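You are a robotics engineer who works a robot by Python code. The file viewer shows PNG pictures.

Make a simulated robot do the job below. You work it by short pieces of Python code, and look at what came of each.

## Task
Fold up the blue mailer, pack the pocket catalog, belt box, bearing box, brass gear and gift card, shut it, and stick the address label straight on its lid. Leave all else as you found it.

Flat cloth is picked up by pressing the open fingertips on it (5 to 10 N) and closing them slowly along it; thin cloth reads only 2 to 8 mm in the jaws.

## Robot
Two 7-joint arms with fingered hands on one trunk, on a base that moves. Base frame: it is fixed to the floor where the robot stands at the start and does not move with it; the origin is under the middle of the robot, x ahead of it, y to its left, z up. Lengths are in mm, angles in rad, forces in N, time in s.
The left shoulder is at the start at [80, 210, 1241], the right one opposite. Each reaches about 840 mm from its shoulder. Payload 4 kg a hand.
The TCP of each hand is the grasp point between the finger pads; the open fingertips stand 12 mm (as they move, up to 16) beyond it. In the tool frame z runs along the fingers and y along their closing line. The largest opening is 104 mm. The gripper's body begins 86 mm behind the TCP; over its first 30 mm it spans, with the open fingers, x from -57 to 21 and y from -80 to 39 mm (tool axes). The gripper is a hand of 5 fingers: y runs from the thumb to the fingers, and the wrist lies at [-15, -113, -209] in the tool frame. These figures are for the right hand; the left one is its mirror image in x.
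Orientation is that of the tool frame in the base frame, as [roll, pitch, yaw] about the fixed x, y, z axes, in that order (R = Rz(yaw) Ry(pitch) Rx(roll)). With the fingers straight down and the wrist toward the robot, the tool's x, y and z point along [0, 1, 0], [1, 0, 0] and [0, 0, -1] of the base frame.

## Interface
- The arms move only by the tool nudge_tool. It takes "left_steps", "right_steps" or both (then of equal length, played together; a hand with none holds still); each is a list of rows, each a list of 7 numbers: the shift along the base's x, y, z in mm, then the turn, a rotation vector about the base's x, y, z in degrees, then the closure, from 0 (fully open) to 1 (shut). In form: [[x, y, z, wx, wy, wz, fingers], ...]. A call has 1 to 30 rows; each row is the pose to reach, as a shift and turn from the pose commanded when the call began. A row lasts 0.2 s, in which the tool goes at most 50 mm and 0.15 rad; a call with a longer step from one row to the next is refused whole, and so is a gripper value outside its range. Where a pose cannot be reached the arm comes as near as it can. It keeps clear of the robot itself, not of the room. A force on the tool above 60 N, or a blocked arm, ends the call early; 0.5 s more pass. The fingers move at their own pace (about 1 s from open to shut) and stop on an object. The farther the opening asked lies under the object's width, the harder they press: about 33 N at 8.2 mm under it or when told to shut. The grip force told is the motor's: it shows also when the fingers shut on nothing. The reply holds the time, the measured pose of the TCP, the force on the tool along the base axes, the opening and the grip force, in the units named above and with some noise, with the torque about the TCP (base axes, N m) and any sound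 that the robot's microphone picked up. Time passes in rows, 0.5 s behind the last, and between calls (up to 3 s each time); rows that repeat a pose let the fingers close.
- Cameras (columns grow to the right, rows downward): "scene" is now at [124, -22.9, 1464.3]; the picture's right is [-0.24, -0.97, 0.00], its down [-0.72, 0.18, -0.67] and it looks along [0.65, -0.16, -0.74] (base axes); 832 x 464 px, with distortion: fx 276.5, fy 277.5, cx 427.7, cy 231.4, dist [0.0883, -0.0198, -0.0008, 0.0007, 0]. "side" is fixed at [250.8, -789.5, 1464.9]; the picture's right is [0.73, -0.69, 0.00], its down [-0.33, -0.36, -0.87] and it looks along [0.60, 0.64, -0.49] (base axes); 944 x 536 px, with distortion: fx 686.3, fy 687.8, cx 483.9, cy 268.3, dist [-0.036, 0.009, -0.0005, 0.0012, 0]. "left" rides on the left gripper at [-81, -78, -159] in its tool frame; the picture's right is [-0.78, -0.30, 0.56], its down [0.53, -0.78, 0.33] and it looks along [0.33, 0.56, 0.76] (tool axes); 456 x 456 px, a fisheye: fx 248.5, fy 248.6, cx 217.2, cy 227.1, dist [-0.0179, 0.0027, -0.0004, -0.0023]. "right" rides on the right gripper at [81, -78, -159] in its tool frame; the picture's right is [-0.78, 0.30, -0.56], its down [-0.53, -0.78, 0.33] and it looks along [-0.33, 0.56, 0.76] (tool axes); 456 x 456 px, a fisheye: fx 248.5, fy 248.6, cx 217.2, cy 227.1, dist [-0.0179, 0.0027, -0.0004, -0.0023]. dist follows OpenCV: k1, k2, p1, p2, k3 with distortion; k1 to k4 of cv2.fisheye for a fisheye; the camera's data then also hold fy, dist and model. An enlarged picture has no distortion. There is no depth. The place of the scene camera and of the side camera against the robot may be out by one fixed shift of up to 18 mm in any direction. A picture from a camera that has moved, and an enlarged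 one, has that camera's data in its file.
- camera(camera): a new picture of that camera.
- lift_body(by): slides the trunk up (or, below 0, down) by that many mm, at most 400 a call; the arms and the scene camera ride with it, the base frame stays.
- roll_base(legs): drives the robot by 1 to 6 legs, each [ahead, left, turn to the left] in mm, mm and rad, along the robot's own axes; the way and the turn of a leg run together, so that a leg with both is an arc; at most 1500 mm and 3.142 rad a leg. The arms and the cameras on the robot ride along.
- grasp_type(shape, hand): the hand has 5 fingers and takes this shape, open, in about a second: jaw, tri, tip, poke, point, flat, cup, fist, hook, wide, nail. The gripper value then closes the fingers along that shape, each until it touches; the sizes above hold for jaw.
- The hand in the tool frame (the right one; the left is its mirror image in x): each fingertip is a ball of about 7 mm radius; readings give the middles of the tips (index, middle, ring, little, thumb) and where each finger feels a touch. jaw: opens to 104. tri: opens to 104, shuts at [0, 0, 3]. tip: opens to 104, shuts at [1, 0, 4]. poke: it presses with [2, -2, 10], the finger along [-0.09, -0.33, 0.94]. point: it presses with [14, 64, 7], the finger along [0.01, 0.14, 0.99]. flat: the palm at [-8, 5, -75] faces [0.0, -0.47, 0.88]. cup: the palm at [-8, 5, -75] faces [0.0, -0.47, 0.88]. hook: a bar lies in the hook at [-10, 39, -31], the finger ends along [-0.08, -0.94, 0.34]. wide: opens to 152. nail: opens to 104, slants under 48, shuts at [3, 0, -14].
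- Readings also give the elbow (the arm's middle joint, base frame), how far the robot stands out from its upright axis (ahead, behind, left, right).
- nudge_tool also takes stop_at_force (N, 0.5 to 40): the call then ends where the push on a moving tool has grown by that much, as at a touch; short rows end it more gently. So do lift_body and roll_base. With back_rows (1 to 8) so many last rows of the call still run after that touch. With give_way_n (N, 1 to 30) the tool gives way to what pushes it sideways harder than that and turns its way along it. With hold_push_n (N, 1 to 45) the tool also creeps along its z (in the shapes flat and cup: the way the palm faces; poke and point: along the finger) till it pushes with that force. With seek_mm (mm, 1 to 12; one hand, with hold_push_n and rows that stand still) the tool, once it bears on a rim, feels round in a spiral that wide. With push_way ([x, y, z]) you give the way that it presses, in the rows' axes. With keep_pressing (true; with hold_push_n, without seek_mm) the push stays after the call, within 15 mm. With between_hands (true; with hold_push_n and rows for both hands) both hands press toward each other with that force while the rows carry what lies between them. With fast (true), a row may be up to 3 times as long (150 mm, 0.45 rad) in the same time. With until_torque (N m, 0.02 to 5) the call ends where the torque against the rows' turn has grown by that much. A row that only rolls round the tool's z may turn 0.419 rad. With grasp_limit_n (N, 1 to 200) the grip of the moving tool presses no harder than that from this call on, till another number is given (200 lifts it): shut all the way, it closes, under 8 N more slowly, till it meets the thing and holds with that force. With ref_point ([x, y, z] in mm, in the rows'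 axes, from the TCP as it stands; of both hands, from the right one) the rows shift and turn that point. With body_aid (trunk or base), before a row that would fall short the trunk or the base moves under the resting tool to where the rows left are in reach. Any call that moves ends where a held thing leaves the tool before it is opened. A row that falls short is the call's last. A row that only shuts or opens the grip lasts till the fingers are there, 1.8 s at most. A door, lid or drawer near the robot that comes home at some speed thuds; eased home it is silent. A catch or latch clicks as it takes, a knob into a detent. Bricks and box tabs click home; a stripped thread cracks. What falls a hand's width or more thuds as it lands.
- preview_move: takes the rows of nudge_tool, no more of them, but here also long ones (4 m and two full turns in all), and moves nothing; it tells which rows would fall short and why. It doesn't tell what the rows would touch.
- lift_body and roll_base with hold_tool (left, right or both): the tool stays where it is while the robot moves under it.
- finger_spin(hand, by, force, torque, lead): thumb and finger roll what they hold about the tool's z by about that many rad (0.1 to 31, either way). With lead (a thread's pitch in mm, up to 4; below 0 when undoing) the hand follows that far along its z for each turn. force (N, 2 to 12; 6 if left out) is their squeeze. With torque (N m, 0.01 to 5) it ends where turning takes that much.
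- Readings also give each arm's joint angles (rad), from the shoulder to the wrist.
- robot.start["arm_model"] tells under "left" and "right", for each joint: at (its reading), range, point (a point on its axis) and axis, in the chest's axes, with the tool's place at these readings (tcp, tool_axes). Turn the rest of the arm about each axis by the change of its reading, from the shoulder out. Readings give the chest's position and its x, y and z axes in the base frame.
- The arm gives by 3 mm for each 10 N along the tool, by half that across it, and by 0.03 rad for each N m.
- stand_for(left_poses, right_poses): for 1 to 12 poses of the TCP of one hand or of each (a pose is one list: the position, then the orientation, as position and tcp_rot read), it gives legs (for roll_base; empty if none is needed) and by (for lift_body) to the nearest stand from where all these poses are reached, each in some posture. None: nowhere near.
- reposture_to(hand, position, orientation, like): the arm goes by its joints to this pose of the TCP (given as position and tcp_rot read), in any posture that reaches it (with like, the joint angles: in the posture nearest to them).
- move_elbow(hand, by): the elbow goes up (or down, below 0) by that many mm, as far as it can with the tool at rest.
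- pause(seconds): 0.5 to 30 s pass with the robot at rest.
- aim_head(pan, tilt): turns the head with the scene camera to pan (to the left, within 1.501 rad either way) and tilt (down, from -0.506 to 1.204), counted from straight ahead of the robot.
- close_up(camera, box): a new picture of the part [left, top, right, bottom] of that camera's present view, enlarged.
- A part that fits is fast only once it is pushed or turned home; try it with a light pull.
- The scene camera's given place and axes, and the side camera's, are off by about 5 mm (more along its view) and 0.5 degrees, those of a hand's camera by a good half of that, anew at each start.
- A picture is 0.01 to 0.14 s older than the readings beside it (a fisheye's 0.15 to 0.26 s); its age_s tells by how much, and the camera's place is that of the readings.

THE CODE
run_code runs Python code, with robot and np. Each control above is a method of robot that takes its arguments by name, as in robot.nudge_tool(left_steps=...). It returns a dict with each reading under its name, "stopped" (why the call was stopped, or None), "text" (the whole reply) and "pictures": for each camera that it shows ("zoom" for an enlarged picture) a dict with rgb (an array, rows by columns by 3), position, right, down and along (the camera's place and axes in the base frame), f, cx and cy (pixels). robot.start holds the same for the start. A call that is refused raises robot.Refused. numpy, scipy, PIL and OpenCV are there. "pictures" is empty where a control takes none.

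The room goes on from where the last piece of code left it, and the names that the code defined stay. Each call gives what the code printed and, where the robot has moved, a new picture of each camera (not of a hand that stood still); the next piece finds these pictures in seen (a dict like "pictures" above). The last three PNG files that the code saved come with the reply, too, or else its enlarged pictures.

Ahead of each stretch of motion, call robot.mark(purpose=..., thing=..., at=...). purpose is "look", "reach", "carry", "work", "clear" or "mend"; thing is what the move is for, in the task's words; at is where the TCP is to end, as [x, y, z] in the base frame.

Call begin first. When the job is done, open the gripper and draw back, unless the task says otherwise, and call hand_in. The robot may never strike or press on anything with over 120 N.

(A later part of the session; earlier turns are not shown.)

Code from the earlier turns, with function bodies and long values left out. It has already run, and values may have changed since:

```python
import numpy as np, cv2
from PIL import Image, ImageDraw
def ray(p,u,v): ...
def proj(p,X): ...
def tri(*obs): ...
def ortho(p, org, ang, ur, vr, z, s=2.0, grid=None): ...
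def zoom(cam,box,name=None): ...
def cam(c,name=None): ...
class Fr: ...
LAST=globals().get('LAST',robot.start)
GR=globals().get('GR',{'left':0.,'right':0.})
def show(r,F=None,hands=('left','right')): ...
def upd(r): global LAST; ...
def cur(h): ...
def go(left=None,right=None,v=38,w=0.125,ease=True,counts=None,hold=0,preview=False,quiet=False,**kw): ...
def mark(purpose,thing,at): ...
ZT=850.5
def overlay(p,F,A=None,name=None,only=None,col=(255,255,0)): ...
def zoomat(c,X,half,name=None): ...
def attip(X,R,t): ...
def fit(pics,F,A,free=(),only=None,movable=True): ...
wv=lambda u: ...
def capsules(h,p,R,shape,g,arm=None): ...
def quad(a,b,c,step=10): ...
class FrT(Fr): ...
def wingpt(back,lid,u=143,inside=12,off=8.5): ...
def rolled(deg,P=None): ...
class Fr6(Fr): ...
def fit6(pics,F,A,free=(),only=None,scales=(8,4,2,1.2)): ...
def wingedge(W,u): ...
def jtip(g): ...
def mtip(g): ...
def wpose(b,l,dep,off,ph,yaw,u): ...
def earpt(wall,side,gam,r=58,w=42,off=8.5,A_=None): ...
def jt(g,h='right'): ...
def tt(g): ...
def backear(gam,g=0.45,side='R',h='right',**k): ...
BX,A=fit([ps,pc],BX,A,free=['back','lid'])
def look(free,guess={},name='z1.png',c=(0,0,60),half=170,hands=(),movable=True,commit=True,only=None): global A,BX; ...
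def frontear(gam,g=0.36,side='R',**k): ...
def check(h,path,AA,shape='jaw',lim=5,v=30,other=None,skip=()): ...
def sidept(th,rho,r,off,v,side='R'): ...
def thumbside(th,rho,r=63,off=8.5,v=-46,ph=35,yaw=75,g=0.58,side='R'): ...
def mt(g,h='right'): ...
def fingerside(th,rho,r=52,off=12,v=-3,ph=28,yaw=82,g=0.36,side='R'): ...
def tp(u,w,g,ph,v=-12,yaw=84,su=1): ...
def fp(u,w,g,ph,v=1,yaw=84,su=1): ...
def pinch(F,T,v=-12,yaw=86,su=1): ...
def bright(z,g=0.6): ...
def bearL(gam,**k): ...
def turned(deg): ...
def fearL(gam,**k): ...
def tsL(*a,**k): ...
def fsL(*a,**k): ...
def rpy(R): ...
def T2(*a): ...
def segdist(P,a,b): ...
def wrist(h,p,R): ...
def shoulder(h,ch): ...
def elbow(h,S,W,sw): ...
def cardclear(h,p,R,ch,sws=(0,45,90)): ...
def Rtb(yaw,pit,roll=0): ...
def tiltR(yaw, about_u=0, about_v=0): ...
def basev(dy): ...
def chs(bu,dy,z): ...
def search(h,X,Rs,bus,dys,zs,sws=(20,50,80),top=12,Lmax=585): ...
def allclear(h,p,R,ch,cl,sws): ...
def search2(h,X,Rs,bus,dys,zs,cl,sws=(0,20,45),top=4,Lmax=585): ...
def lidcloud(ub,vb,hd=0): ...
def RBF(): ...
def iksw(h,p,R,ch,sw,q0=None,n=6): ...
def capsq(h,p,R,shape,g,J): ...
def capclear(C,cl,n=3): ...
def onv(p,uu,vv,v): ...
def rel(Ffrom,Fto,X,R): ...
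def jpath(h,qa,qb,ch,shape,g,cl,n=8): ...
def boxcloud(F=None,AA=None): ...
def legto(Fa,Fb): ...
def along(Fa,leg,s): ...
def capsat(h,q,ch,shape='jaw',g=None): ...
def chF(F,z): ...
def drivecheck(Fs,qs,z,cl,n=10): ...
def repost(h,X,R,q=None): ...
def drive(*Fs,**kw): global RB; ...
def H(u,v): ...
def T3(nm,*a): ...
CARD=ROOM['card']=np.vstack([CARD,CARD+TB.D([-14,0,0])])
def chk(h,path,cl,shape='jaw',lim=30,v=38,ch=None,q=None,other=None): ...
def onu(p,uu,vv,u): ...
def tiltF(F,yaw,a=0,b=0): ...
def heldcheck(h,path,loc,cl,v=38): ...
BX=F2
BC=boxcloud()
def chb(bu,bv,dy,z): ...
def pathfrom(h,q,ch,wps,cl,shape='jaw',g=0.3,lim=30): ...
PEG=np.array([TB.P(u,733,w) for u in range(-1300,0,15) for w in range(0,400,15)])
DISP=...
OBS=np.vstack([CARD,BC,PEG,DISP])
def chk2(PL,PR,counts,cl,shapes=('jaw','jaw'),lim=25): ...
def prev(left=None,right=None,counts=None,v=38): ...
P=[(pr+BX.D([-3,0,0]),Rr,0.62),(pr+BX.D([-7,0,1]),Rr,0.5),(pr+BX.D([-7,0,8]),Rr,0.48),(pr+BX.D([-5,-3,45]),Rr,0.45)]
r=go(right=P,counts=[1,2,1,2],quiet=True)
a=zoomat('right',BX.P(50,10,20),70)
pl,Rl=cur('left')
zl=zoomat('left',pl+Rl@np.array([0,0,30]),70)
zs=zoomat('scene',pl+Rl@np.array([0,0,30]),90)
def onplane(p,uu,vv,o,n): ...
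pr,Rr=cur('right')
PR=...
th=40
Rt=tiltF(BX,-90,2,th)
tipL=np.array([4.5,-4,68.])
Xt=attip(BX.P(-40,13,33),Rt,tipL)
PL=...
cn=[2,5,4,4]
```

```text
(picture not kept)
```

```python
PR=[(BX.P(60,-10,135),tiltF(BX,85,5),0.4),(BX.P(200,-55,200),tiltF(BX,55,10),0.2),(BX.P(255,-75,260),tiltF(BX,30,12),0.0),(BX.P(255,-75,260),tiltF(BX,30,12),0.0)]
th=46; Rt=tiltF(BX,-90,2,th); Xt=attip(BX.P(-42,13,26),Rt,tipL)
PL=[(BX.P(-225,-170,230),tiltF(BX,-78,6),1.0),(BX.P(-110,-50,205),tiltF(BX,-88,5,14),1.0),(Xt+BX.D([-15,-6,60]),tiltF(BX,-90,3,36),1.0),(Xt,Rt,1.0)]
cn=[2,5,4,5]
t=prev(PL,PR,counts=cn); b_,w_=chk2(PL,PR,cn,OBS,lim=12)
if 'every row' in t and b_>30 and w_>6:
    mark('carry','gift card',Xt)
    r=go(left=PL,right=PR,counts=cn,quiet=True); show(r,BX)
    a=zoomat('left',BX.P(-10,13,40),80); b=zoomat('right',BX.P(-10,13,40),90); c=zoomat('side',BX.P(-10,13,40),110)
    Image.fromarray(np.hstack([bright(a),bright(b)])).save('z1.png'); Image.fromarray(bright(c)).save('z2.png')
```

```text
rows 17 between (82, 'wrist', 'index') {'left': (21, 'palm'), 'right': (25, 'thumbtip')} {'left': ([-0.25, 1.22, -1.61, 0.64, 1.27, -1.38, -0.64], [-595.0, -48.0, 384.0]), 'right': ([1.38, 0.54, -1.04, 2.17, 0.91, -1.54, -0.37], [-23.0, -139.0, 225.0])}
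t 306.3 stopped: None
  left tcp [10.5  5.  70.2] F [-0.1 -0.7  0.3] T [-0.02, 0.04, -0.01] gap 0.2 grip 10.1 q [-0.25, 1.31, -1.87, 0.69, 1.51, -1.29, -0.6]
  right tcp [257.5 -74.4 259.3] F [ 0.4  0.4 -0.2] T [0.01, -0.01, -0.02] gap 102.1 grip 0.1 q [1.59, 1.53, -1.74, 2.18, 1.2, -0.64, 0.18]
   | left_touch: [[-7.3, -0.6, 2.8], [11.3, -2.2, 2.6], [26.4, -3.0, 1.4], -, [-0.2, -2.5, 3.4]]
   | left joints allow a turn about the tool's z of: [0.349, -2.094]
   | right joints allow a turn about the tool's z of: [1.396, -3.491]
at 306 s; pictures: scene, right, left, side, z1.png, z2.png
```

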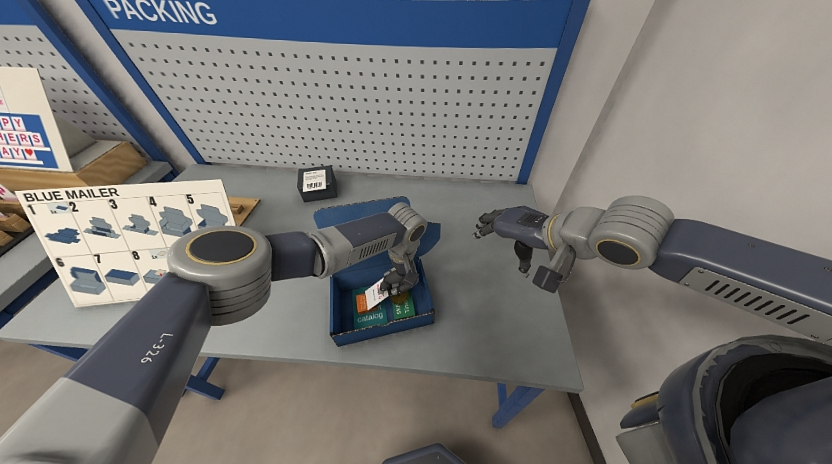

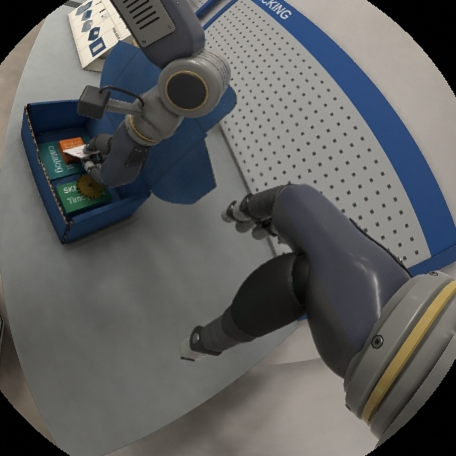

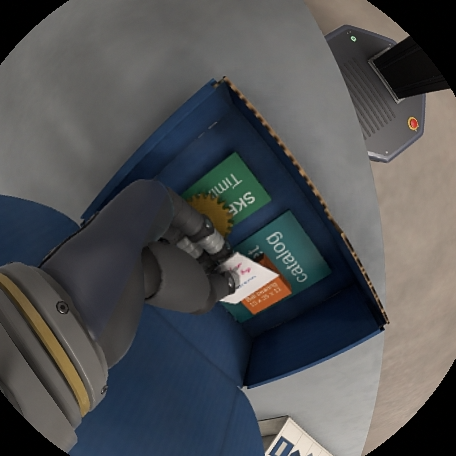

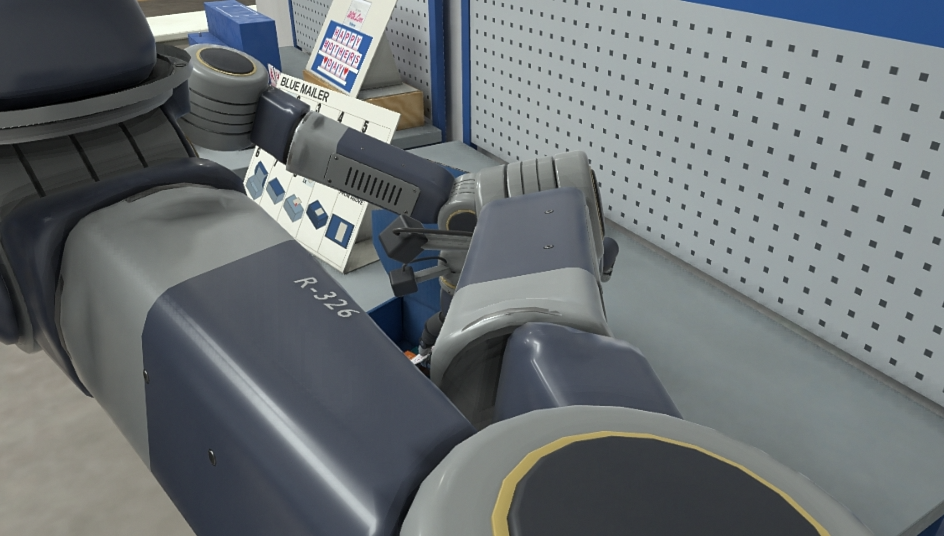

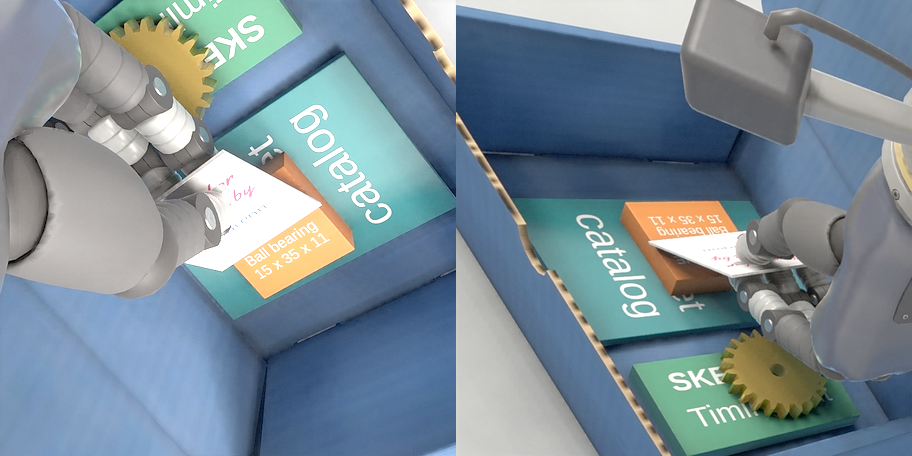

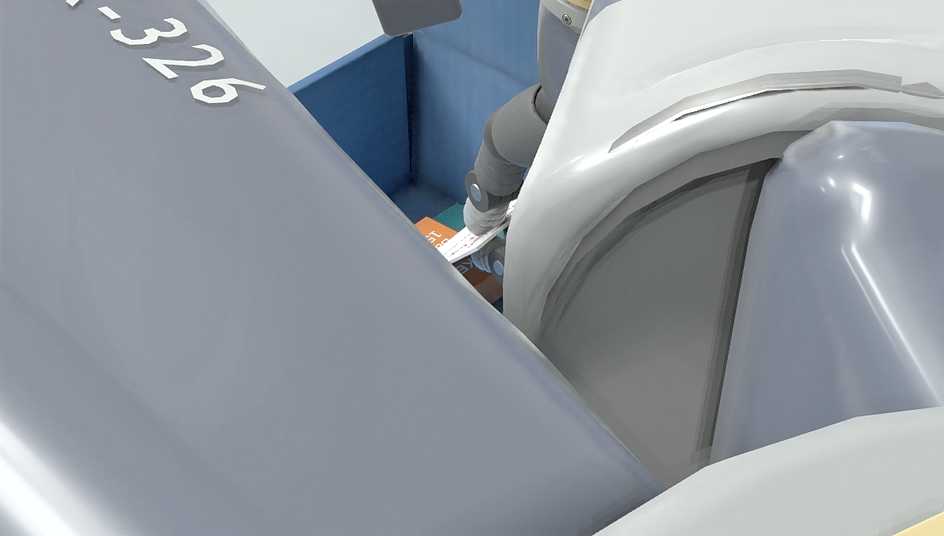

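```python
pl,Rl=cur('left'); zt=Rl[:,2]
P=[(pl+[0,0,-1.5],Rl,0.9),(pl+[0,0,-2],Rl,0.62),(pl-16*zt+[0,0,-2],Rl,0.6),(pl-30*zt+[0,0,8],Rl,0.6),(BX.P(10,-15,165),tiltF(BX,-85,4,30),0.55),(BX.P(-130,-55,230),tiltF(BX,-55,8,10),0.3),(BX.P(-255,-75,260),tiltF(BX,-30,12),0.0)]
cn=[1,2,2,1,3,5,5]
t=prev(left=P,counts=cn); print(t[:80]); ok,w_=chk('left',P,OBS,lim=12)
if 'every row' in t and w_>5:
    mark('clear','gift card',P[-1][0])
    r=go(left=P,counts=cn,quiet=True); show(r,BX,hands=('left',))
    pc=zoomat('scene',BX.P(0,0,20),130); o=ortho(pc,BX.P(0,0,0)[:2],BX.a,(-130,130),(-90,90),ZT+24,s=3,grid=20); Image.fromarray(bright({'rgb':o})).save('z1.png')
    a=zoomat('left',BX.P(0,0,20),130); b=zoomat('right',BX.P(0,0,20),130); Image.fromarray(np.hstack([bright(a),bright(b)])).save('z2.png')
```

```text
every row is in reach
left fingertips at the last pose, as now bent (base frame)
rows 16 worst (14, 'little') end q [1.47, 0.68, -1.19, 2.16, 0.99, -1.43, -0.29] elbow [-727. -385.  247.]
t 312.8 stopped: None
  left tcp [-256.6  -73.7  259.4] F [-0.3 -0.3 -0.3] T [0.04, 0.02, 0.01] gap 99.7 grip 0.1 q [1.58, 1.53, -1.7, 2.17, 1.26, -0.67, 0.13]
   | left joints allow a turn about the tool's z of: [3.491, -1.396]
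at 313 s; pictures: scene, left, side, z1.png, z2.png
```

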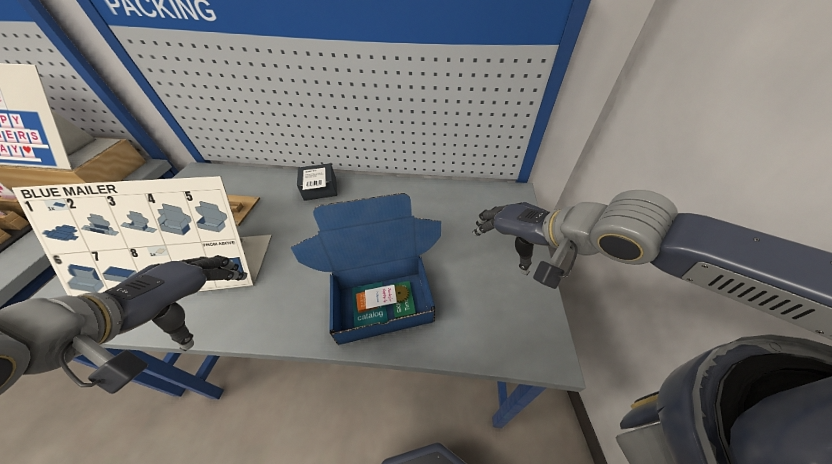

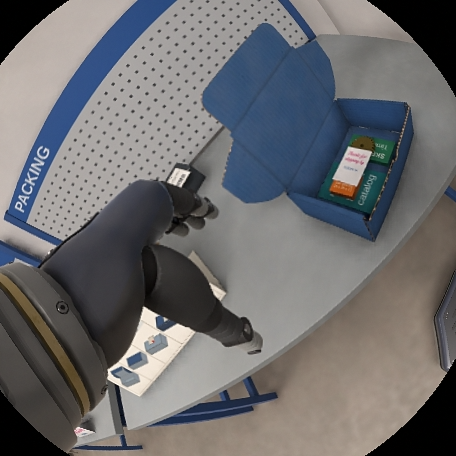

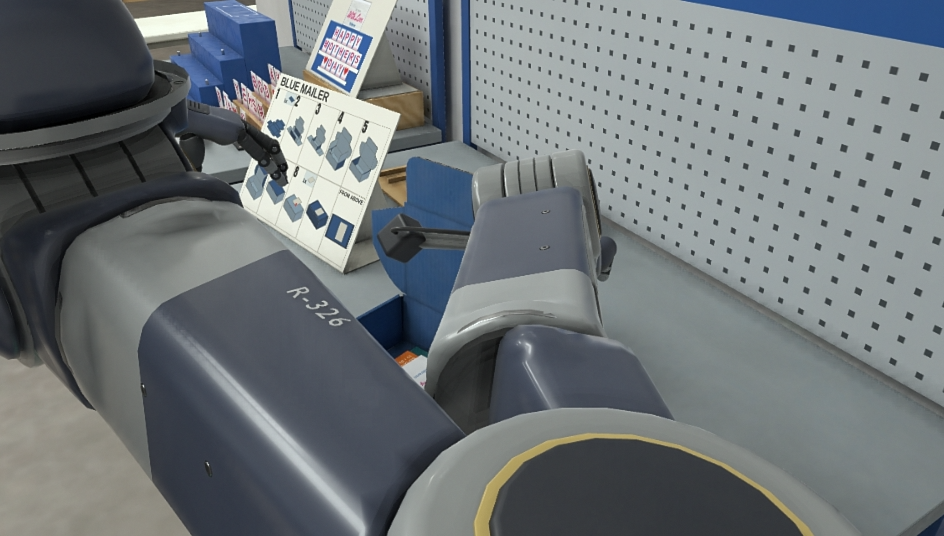

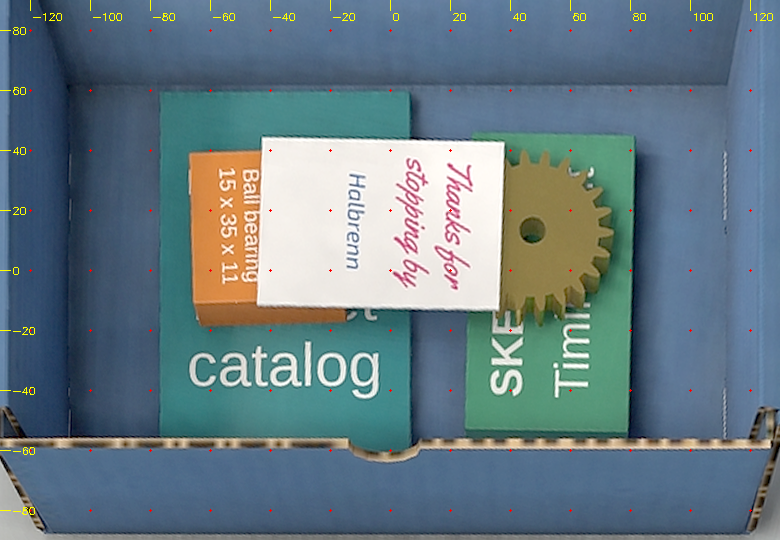

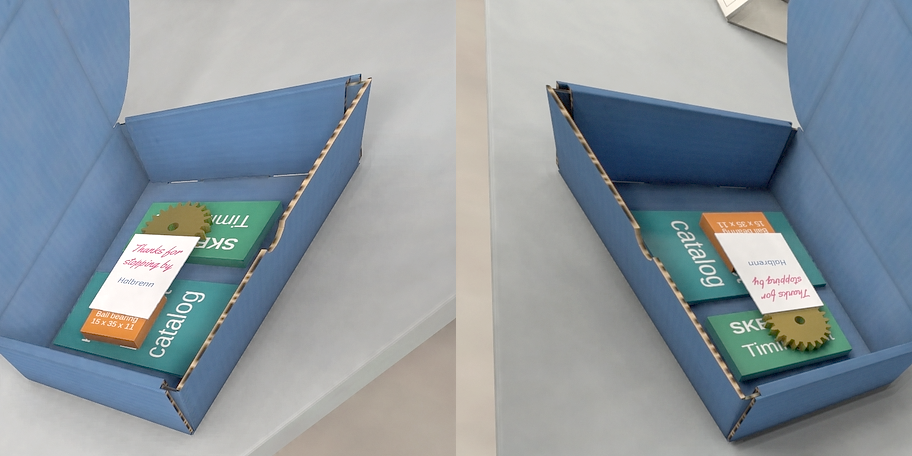

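```python
mark('reach','blue mailer lid flap',BX.P(8,20,330))
for h in ('right','left'):
    r=upd(robot.grasp_type(shape='flat',hand=h)); GR[h]=0; print(h,r[h+'_fingertips'])
pc=zoomat('scene',BX.P(0,30,120),240); hl=zoomat('left',BX.P(0,30,120),220); hr=zoomat('right',BX.P(0,30,120),220)
F2,A2=fit([pc,hl,hr],BX,A,free=['front','back','lid','flap','wingL','wingR'],movable=True)
Image.fromarray(np.hstack([overlay(hl,F2,A2),overlay(pc,F2,A2)[:456],overlay(hr,F2,A2)])).save('z1.png')
pr,Rr=cur('right'); a=zoomat('left',pr+Rr@np.array([0,20,-70]),140); b=zoomat('scene',pr+Rr@np.array([0,20,-70]),150); c=cam('right')
Image.fromarray(np.hstack([bright(a),bright(b)[:456],bright(c)])).save('z2.png')
```

```text
right [[10.1, 94.9, -22.4], [-11.0, 103.1, -17.1], [-32.1, 92.2, -17.6], [-54.9, 73.6, -34.0], [48.7, 50.2, -44.4]]
left [[-10.7, 93.1, -19.6], [11.1, 101.3, -12.9], [32.7, 93.2, -18.6], [53.0, 72.7, -32.4], [-48.7, 51.1, -44.1]]
shift [ 1.4 -1.8] turn -0.12 {'front': np.float64(87.4), 'back': np.float64(79.1), 'lid': np.float64(10.4), 'flap': np.float64(-3.0), 'wingL': np.float64(4.1), 'wingR': np.float64(3.7)} inliers 0.34
at 315 s; pictures: scene, right, left, side, z1.png, z2.png
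```

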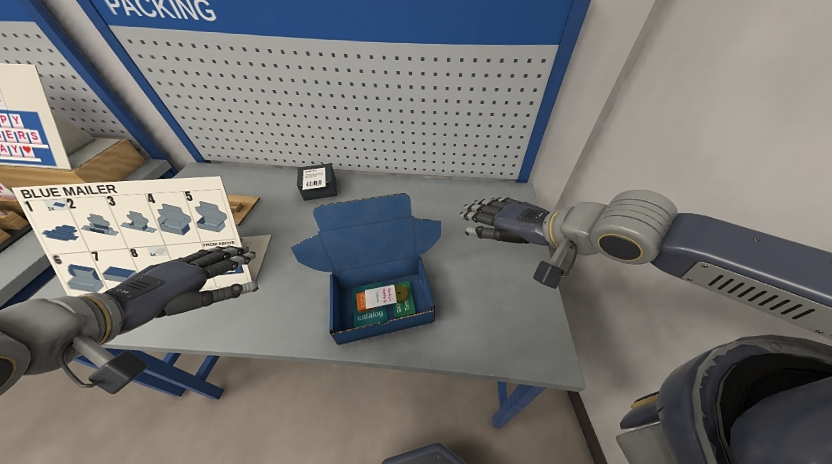

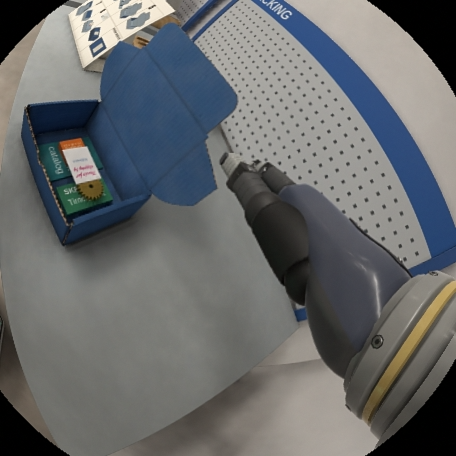

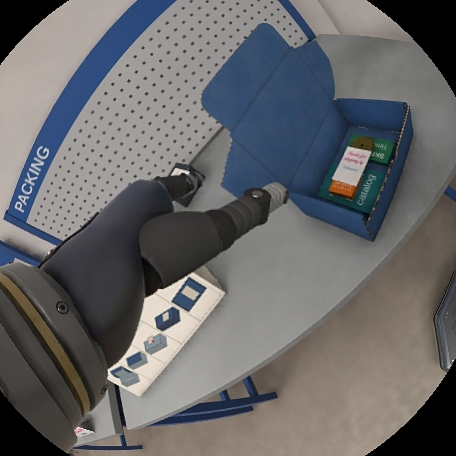

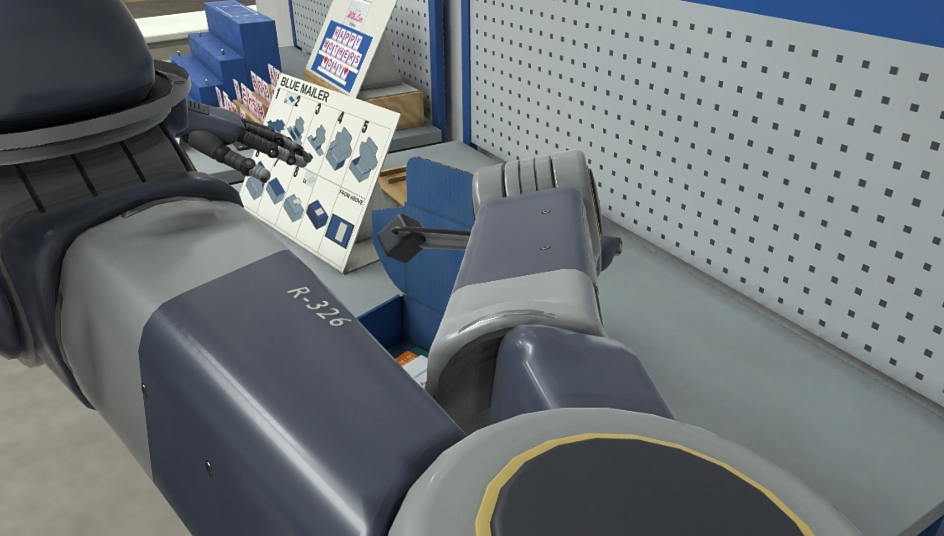

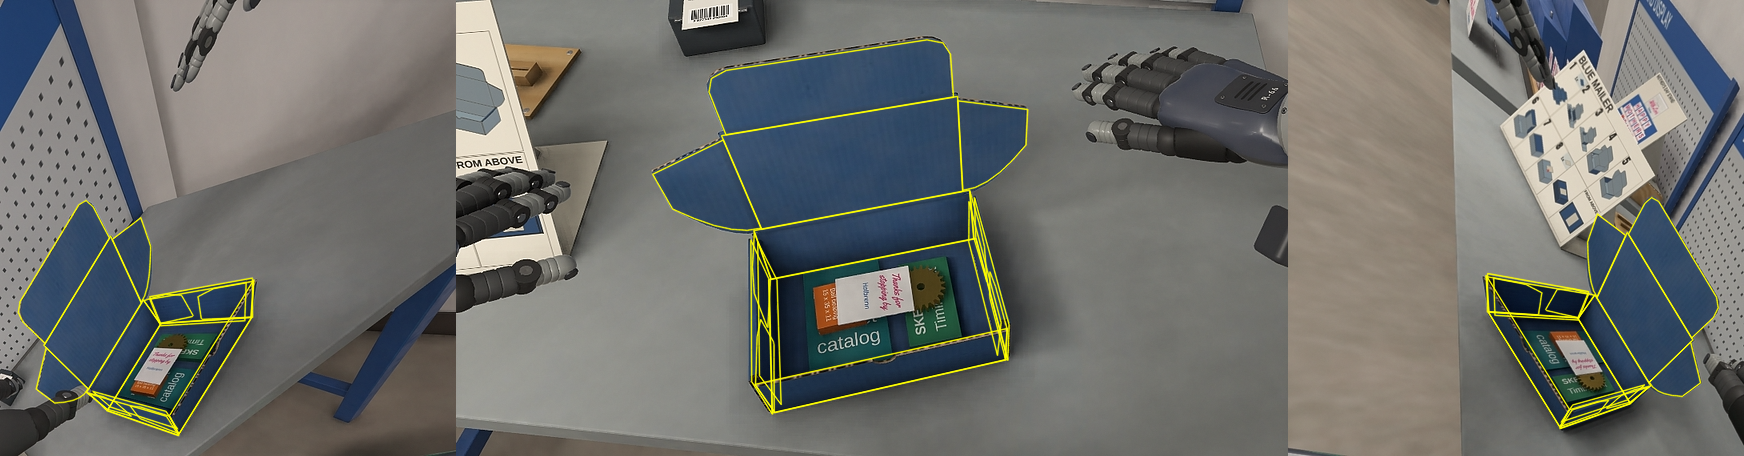

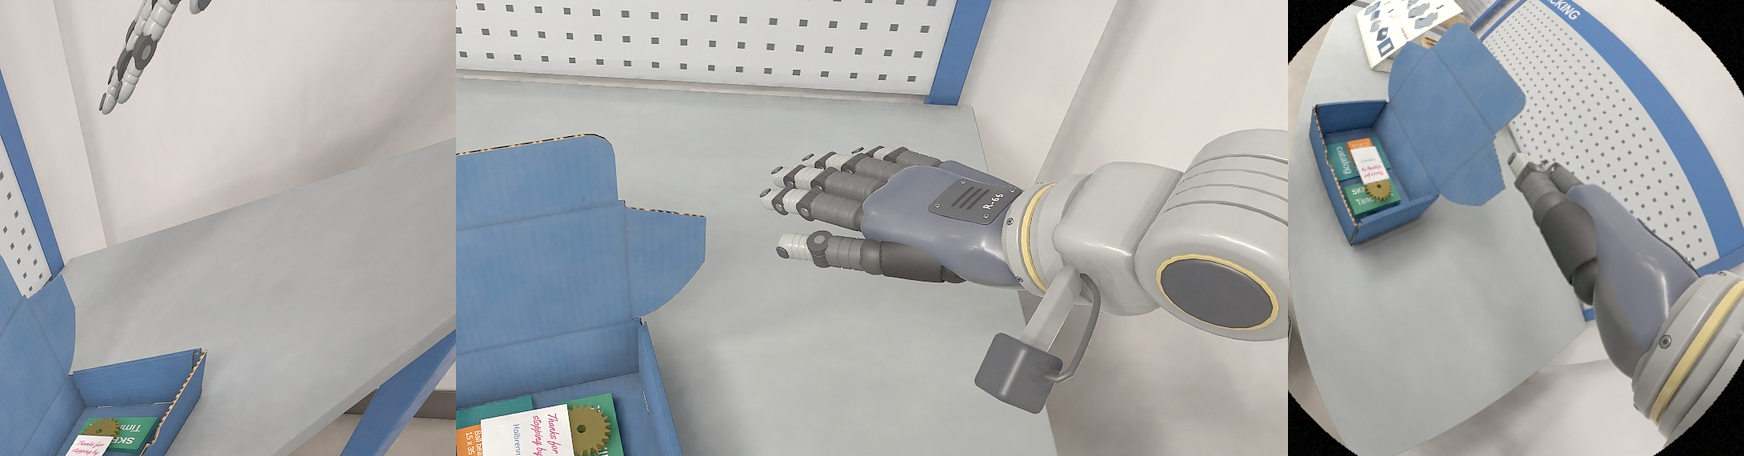

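```python
pr,Rr=cur('right'); pl,Rl=cur('left')
Pc=pr+Rr@np.array([0,65,-45])
Za=zoomat('left',Pc,85); Zb=zoomat('scene',Pc,85)
Pc2=pl+Rl@np.array([0,65,-45]); Zc_=zoomat('side',Pc2,85); Zd=zoomat('right',Pc2,85)
def marks(Z,p,R,h):
    im=bright(Z).copy()
    for t in LAST[h+'_fingertips']:
        x,y=proj(Z,p+R@np.array(t))[0]; cv2.circle(im,(int(x),int(y)),2,(255,0,0),-1)
    return im
Image.fromarray(marks(Za,pr,Rr,'right')).resize((912,912),Image.BICUBIC).save('z1.png'); Image.fromarray(marks(Zb,pr,Rr,'right')).save('z2.png'); Image.fromarray(marks(Zc_,pl,Rl,'left')).save('z3.png')
print(Rr.T@(np.array(Za['position'])-pr), Rr.T@(np.array(Zb['position'])-pr), Rl.T@(np.array(Zc_['position'])-pl))
```

```text
[ 473.3  145.  -160.7] [ 294.9  -68.3 -498. ] [-867.4   97.3 -438. ]
at 315 s; pictures: z1.png, z2.png, z3.png
```

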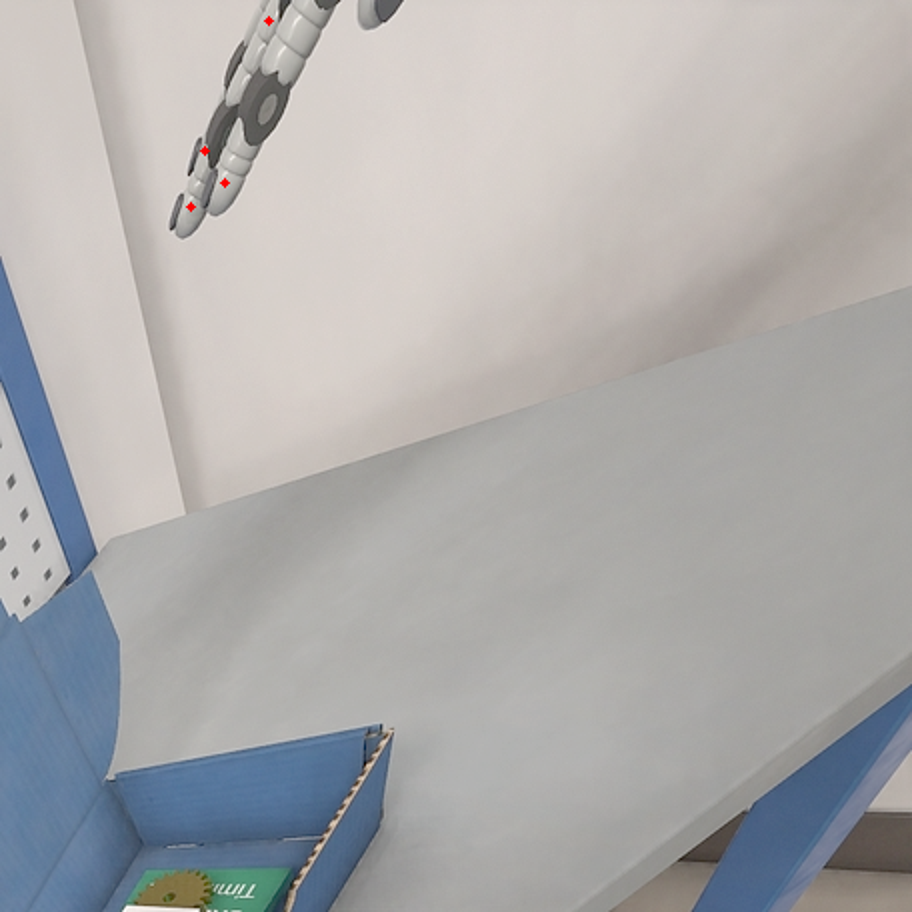

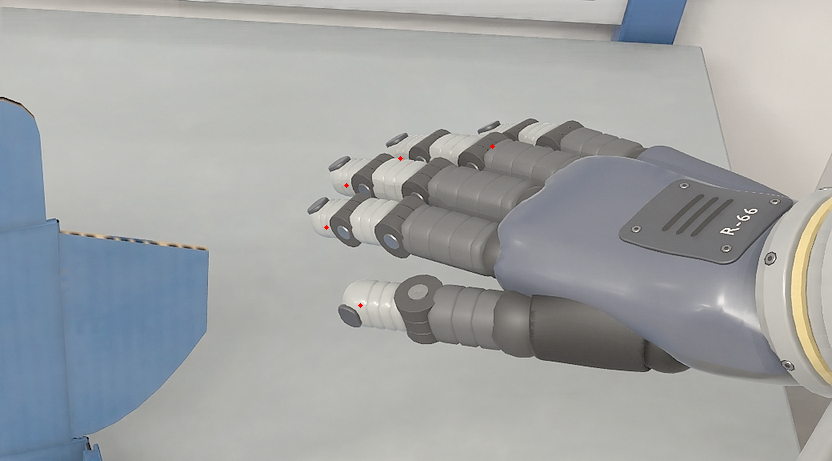

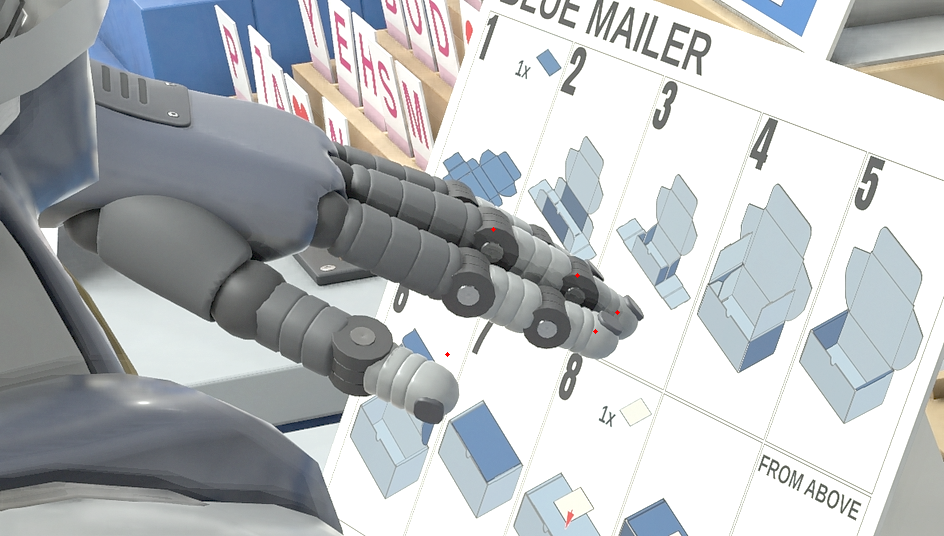

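```python
ft=np.array([0,0.88,0.47]); ft/=np.linalg.norm(ft); nt=np.array([0,-0.47,0.88]); nt/=np.linalg.norm(nt); P0=np.array([0,5,-75.])
def fn(Z,uv,p,R,x):
    X=R.T@(onplane(Z,*uv,p+R@np.array([x,0,0]),R[:,0])-p); return X.round(1).tolist(),'f',round((X-P0)@ft,1),'n',round((X-P0)@nt,1)
for nm,uv,x in [('mcp',(325,222),-5),('pip',(468,295),-16),('dip',(547,327),-17),('tip',(596,338),-10),('under pip',(462,318),-9),('under dip',(541,349),-10),('under tip',(594,359),-10),('under prox',(345,256),-7),('thumb tip',(428,385),-49),('thumb ip under',(345,393),-42),('thenar under',(190,305),-25)]:
    print(nm,fn(Zc_,uv,pl,Rl,x))
for nm,uv,x in [('dip',(266/2,110/2),17),('tip',(224/2,196/2),10),('mid tip',(186/2,220/2),-11)]: print('R',nm,fn(Za,uv,pr,Rr,x))
for nm,uv,x in [('pip',(392,241),16),('dip',(345,232),17)]: print('Rs',nm,fn(Zb,uv,pr,Rr,x))
```

```text
mcp ([-5.0, 29.3, -74.4], 'f', np.float64(21.7), 'n', np.float64(-10.9))
pip ([-16.0, 61.1, -45.1], 'f', np.float64(63.5), 'n', np.float64(-0.0))
dip ([-17.0, 79.8, -28.6], 'f', np.float64(87.9), 'n', np.float64(5.7))
tip ([-10.0, 92.5, -17.1], 'f', np.float64(104.5), 'n', np.float64(9.8))
under pip ([-9.0, 56.7, -35.2], 'f', np.float64(64.4), 'n', np.float64(10.7))
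under dip ([-10.0, 75.8, -18.7], 'f', np.float64(88.9), 'n', np.float64(16.3))
under tip ([-10.0, 89.9, -10.5], 'f', np.float64(105.3), 'n', np.float64(16.9))
under prox ([-7.0, 31.2, -63.4], 'f', np.float64(28.6), 'n', np.float64(-2.2))
thumb tip ([-49.0, 43.0, -36.7], 'f', np.float64(51.5), 'n', np.float64(15.9))
thumb ip under ([-42.0, 19.7, -38.2], 'f', np.float64(30.4), 'n', np.float64(25.6))
thenar under ([-25.0, -12.6, -69.6], 'f', np.float64(-13.0), 'n', np.float64(13.1))
R dip ([17.0, 83.6, -34.6], 'f', np.float64(88.4), 'n', np.float64(-1.4))
R tip ([10.0, 95.5, -20.1], 'f', np.float64(105.7), 'n', np.float64(5.8))
R mid tip ([-11.0, 107.3, -16.0], 'f', np.float64(118.0), 'n', np.float64(3.8))
Rs pip ([16.0, 66.6, -52.3], 'f', np.float64(65.1), 'n', np.float64(-9.0))
Rs dip ([17.0, 85.1, -37.8], 'f', np.float64(88.2), 'n', np.float64(-4.9))
at 315 s; pictures: none, as the robot has not moved
```

```python
def zoomc(c,X,half):
    # enlarged picture centred on X with a field of +-half mm
    p=cam(c); X=np.array(X,float); d=X-np.array(p['position']); L=np.linalg.norm(d); uv=proj(p,X)[0]
    r_=p['f']*half/L; 
    H_,W_=np.asarray(p['rgb']).shape[:2]
    box=[max(uv[0]-r_,0),max(uv[1]-r_,0),min(uv[0]+r_,W_),min(uv[1]+r_,H_)]
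    return zoom(c,box)
PTS={'BL':(-112,84,80),'BR':(112,84,80),'FL':(-116,-82,80),'FR':(116,-82,80),'TL':(-108,91,229),'TR':(108,91,229)}
ZZ={}
for row,names in enumerate([('BL','BR'),('FL','FR'),('TL','TR')]):
    ims=[]
    for nm in names:
        for c in ('left','right'):
            z=zoomc(c,BX.P(PTS[nm]),32); ZZ[nm,c]=z; im=bright(z).copy(); x,y=proj(z,BX.P(PTS[nm]))[0]; cv2.circle(im,(int(x),int(y)),2,(255,0,0),-1); ims.append(im)
    Image.fromarray(np.hstack(ims)).save(f'z{row+1}.png')
```

```text
at 315 s; pictures: z1.png, z2.png, z3.png
```

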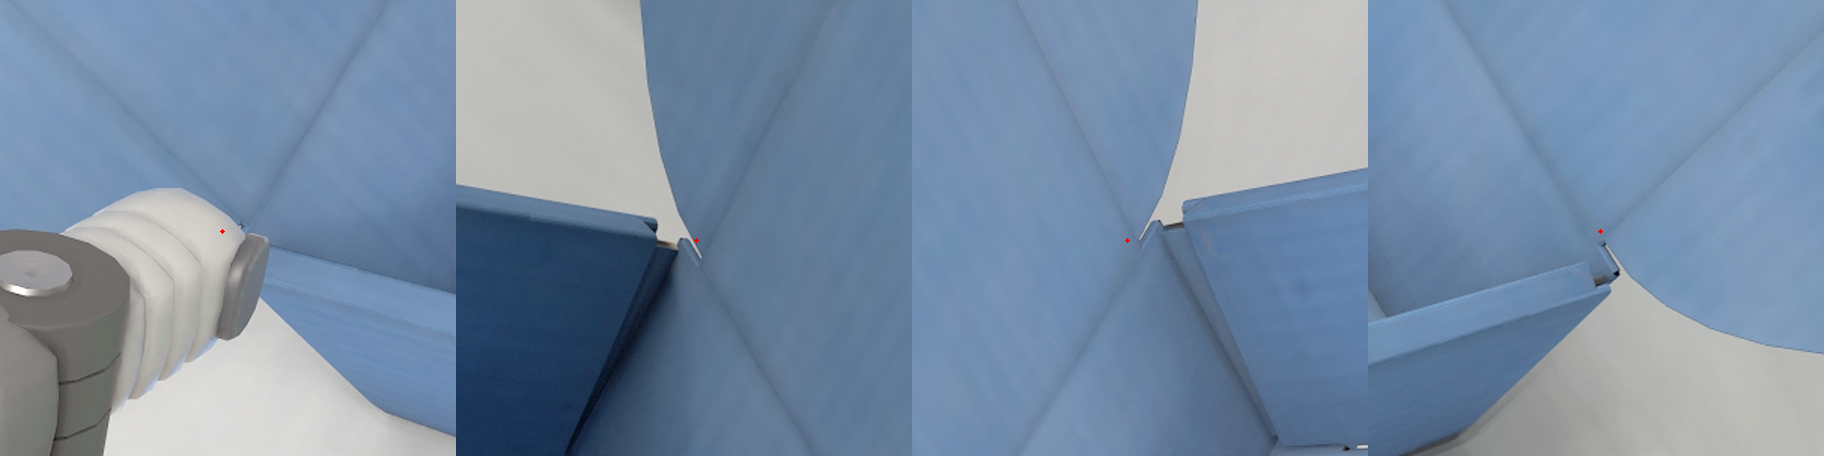

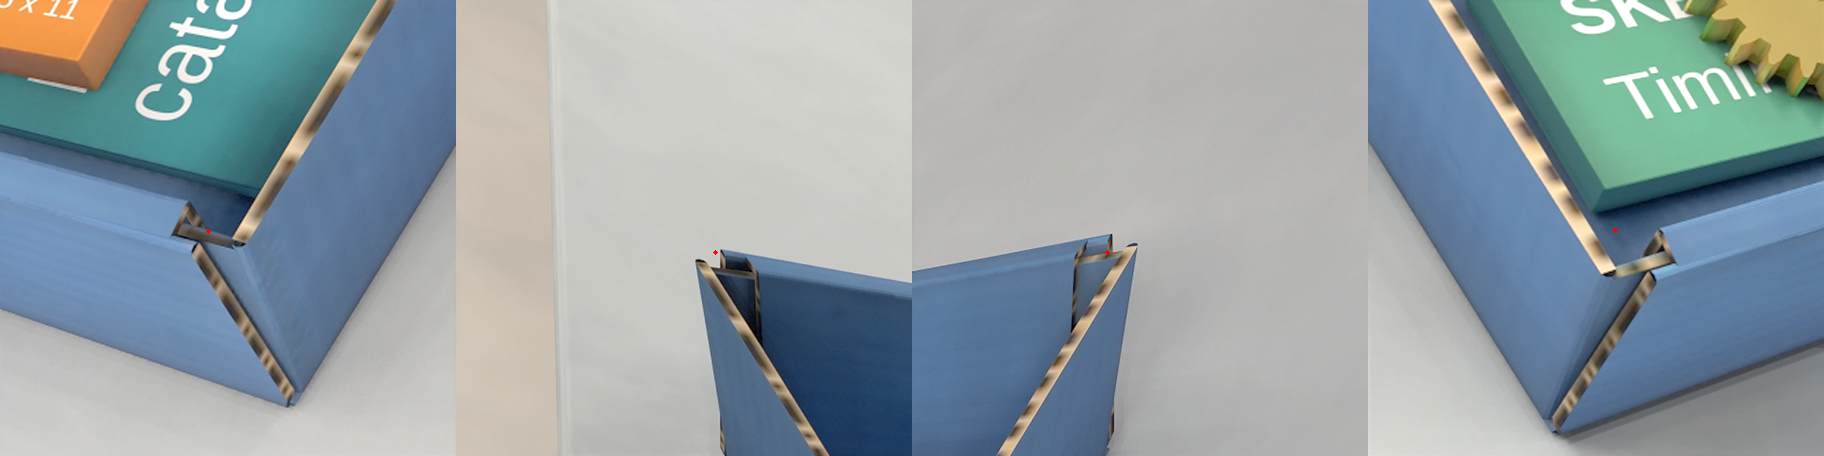

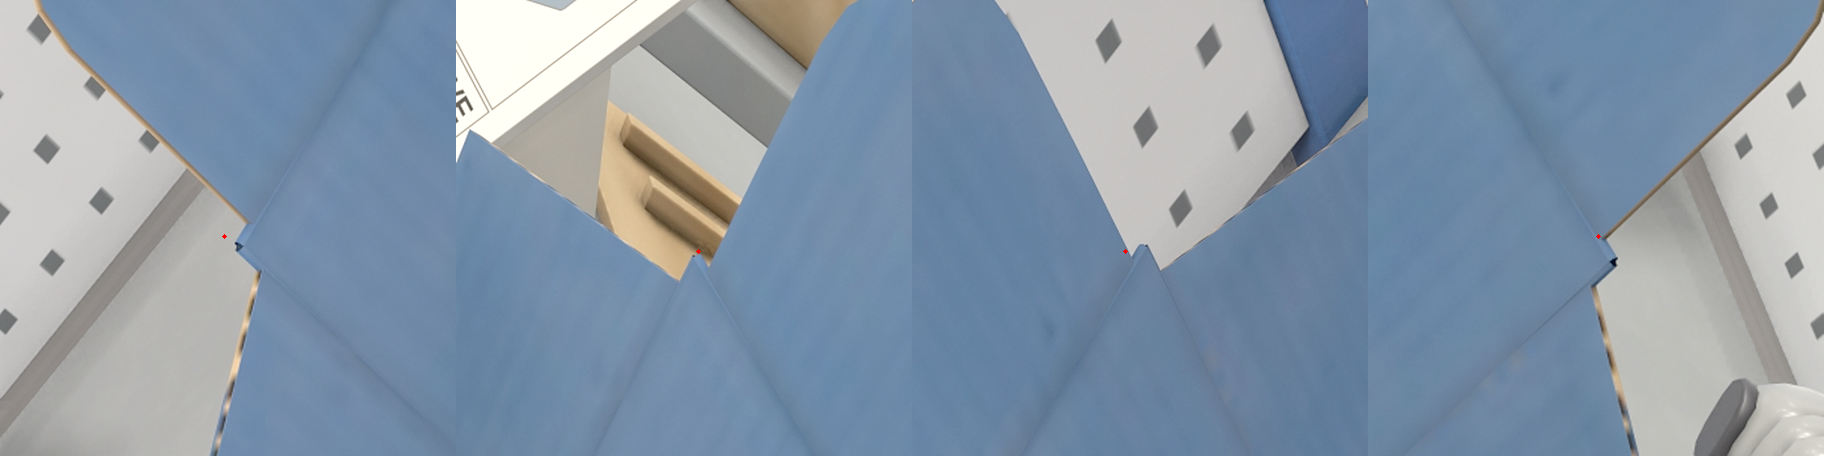

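```python
def TB2(nm,a,b,k):
    o=0 if k==0 else 912
    X,e=tri((ZZ[nm,'left'],a[0]-o,a[1]),(ZZ[nm,'right'],b[0]-o-456,b[1])); print(nm,BX.inv(X).round(1),e); return BX.inv(X)
print('lid hinge/wing crease crossing'); TB2('BL',(247,226),(699,259),0); TB2('BR',(1142,242),(1600,236),1)
print('back wall top corner'); TB2('BR',(1158,222),(1616,272),1)
print('side wall rear end, top inner'); TB2('BR',(1184,208),(1588,263),1)
print('front wall top corner'); TB2('FL',(239,243),(701,261),0); TB2('FR',(1132,245),(1609,273),1)
print('side wall front end top inner, outer'); TB2('FL',(190,204),(750,259),0); TB2('FL',(174,232),(722,250),0); TB2('FR',(1084,241),(1660,229),1); TB2('FR',(1111,235),(1675,260),1)
print('floor corner'); TB2('FR',(1110,447),(1554,432),1)
print('lid top corner'); TB2('TL',(240,246),(695,256),0); TB2('TR',(1145,245),(1613,261),1)
pc=zoomat('scene',BX.P(0,90,270),130); hl=zoomc('left',BX.P(0,90,280),120); hr=zoomc('right',BX.P(0,90,280),120)
F2,A2=fit([pc,hl,hr],BX,{**A,'back':85,'lid':2.3},free=['lid','flap','wingL','wingR'],movable=False)
Image.fromarray(np.hstack([overlay(hl,F2,A2),overlay(pc,F2,A2)[:456],overlay(hr,F2,A2)])).save('z1.png')
```

```text
lid hinge/wing crease crossing
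BL [-107.8   81.8   77.8] [1.3, 1.3]
BR [112.9  82.4  78.8] [1.2, 1.2]
back wall top corner
BR [121.8  84.   75.6] [1.0, 1.0]
side wall rear end, top inner
BR [119.   73.8  80.4] [0.4, 0.4]
front wall top corner
FL [-115.4  -85.5   76.8] [0.4, 0.4]
FR [121.7 -84.7  75.8] [0.1, 0.1]
side wall front end top inner, outer
FL [-112.8  -77.1   82.4] [0.6, 0.6]
FL [-118.   -78.6   79.9] [1.6, 1.6]
FR [118.8 -76.4  82.4] [0.0, 0.0]
FR [124.2 -77.7  78.8] [2.0, 2.0]
floor corner
FR [125.6 -78.6  -2.4] [0.0, 0.0]
lid top corner
TL [-107.8   89.9  226.9] [1.2, 1.2]
TR [113.2  91.3 227. ] [1.5, 1.5]
Traceback (most recent call last):
  File "code150", line 12, in <module>
    F2,A2=fit([pc,hl,hr],BX,{**A,'back':85,'lid':2.3},free=['lid','flap','wingL','wingR'],movable=False)
          ~~~^^^^^^^^^^^^^^^^^^^^^^^^^^^^^^^^^^^^^^^^^^^^^^^^^^^^^^^^^^^^^^^^^^^^^^^^^^^^^^^^^^^^^^^^^^^
IndexError: only integers, slices (`:`), ellipsis (`...`), numpy.newaxis (`None`) and integer or boolean arrays are valid indices
at 315 s; pictures: 659_zoom.png, 661_zoom.png, 663_zoom.png
```

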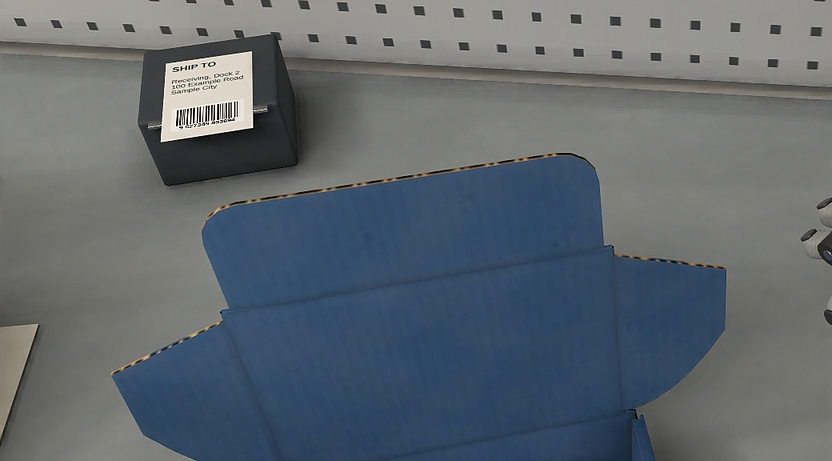

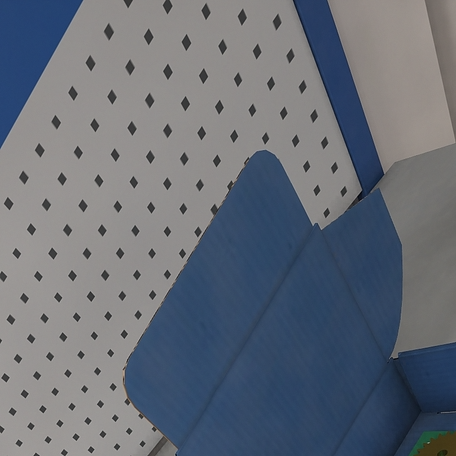

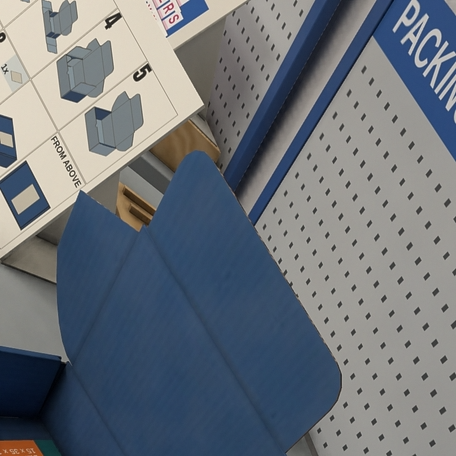

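```python
BX=Fr(BX.P(2.8,-0.7,0)[:2],BX.a+np.radians(0.25),ZT); A.update(front=84.5,back=85,lid=2,flap=0,wingL=3,wingR=3); BC=boxcloud(); OBS=np.vstack([CARD,BC,PEG,DISP])
_caps=capsules
def FT(x,f,n,h='right'): return np.array([x if h=='right' else -x,0,0])+P0+f*ft+n*nt
def capsules(h,p,R,shape,g,arm=None):
    if shape!='flat': return _caps(h,p,R,shape,g,arm)
    C=[c for c in _caps(h,p,R,'jaw',0,arm) if c[0] in('flange','camera','camarm','palm','upperarm','forearm','wrist','elbow')]
    W=lambda *a:p+R@FT(*a,h=h)
    for nm,x0,x1,L,n1 in [('index',5,10.3,104,6),('middle',-11,-11,114,7.2),('ring',-28,-32.4,104,8.5),('little',-44,-54,80,5)]:
        C+=[(nm,W(x0,18,-14),W(x0+(x1-x0)*0.8,L-16,n1-4),10),(nm+'tip',W(x0+(x1-x0)*0.8,L-16,n1-4),W(x1,L,n1),8)]
    C+=[('thumbtip',W(44,30,10),W(49,53,7),10),('thumb',W(25,-15,-3),W(44,30,10),12)]
    return C
CP=FT(-11,86,11.5); print(CP.round(1))
Hf=np.array([91.5,229.])
def flappose(b,rad=70):
    a=np.interp(b,[10,35,60,97],[-18,-5,5,13]); X=BX.P(0,Hf[0]-rad*np.sin(np.radians(b)),Hf[1]+rad*np.cos(np.radians(b)))
    R=tiltF(BX,0,38+a); return attip(X,R,CP),R,0.0
p0,R0,_=flappose(-3)
APP=[(attip(BX.P(110,60,345),tiltF(BX,12,18),CP),tiltF(BX,12,18),0.0),(p0+BX.D([0,7,22]),R0,0.0)]
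FP=[flappose(b) for b in (-3,8,20,33,46,59,72,85,97)]
print(prev(right=APP+FP,counts=[5,4]+[1]*9)[:100]); chk('right',APP,OBS,shape='flat',lim=15); chk('right',APP+FP,np.vstack([CARD,PEG]),shape='flat')
print([BX.inv(p).round().tolist() for p,_,_ in APP+FP])
Image.fromarray(np.zeros((8,8,3),np.uint8)).save('z1.png')
```

```text
[-11.   75.4 -24.3]
every row is in reach
right fingertips at the last pose, as now bent (base frame): [[725.0, -178.0, 
rows 9 worst (19, 'ring') end q [0.27, 1.45, -1.65, 1.76, 0.44, -1.48, 1.58] elbow [-153.  104.  444.]
rows 15 worst (340, 'thumbtip') end q [0.65, 0.34, -1.84, 1.57, -1.24, -1.18, 1.65] elbow [-105. -101.  198.]
[[115.0, -5.0, 298.0], [-11.0, 40.0, 272.0], [-11.0, 33.0, 250.0], [-11.0, 19.0, 250.0], [-11.0, 10.0, 241.0], [-11.0, 2.0, 227.0], [-11.0, -4.0, 212.0], [-11.0, -8.0, 196.0], [-11.0, -10.0, 180.0], [-11.0, -10.0, 163.0], [-11.0, -7.0, 147.0]]
at 315 s; pictures: scene, side, z1.png
```

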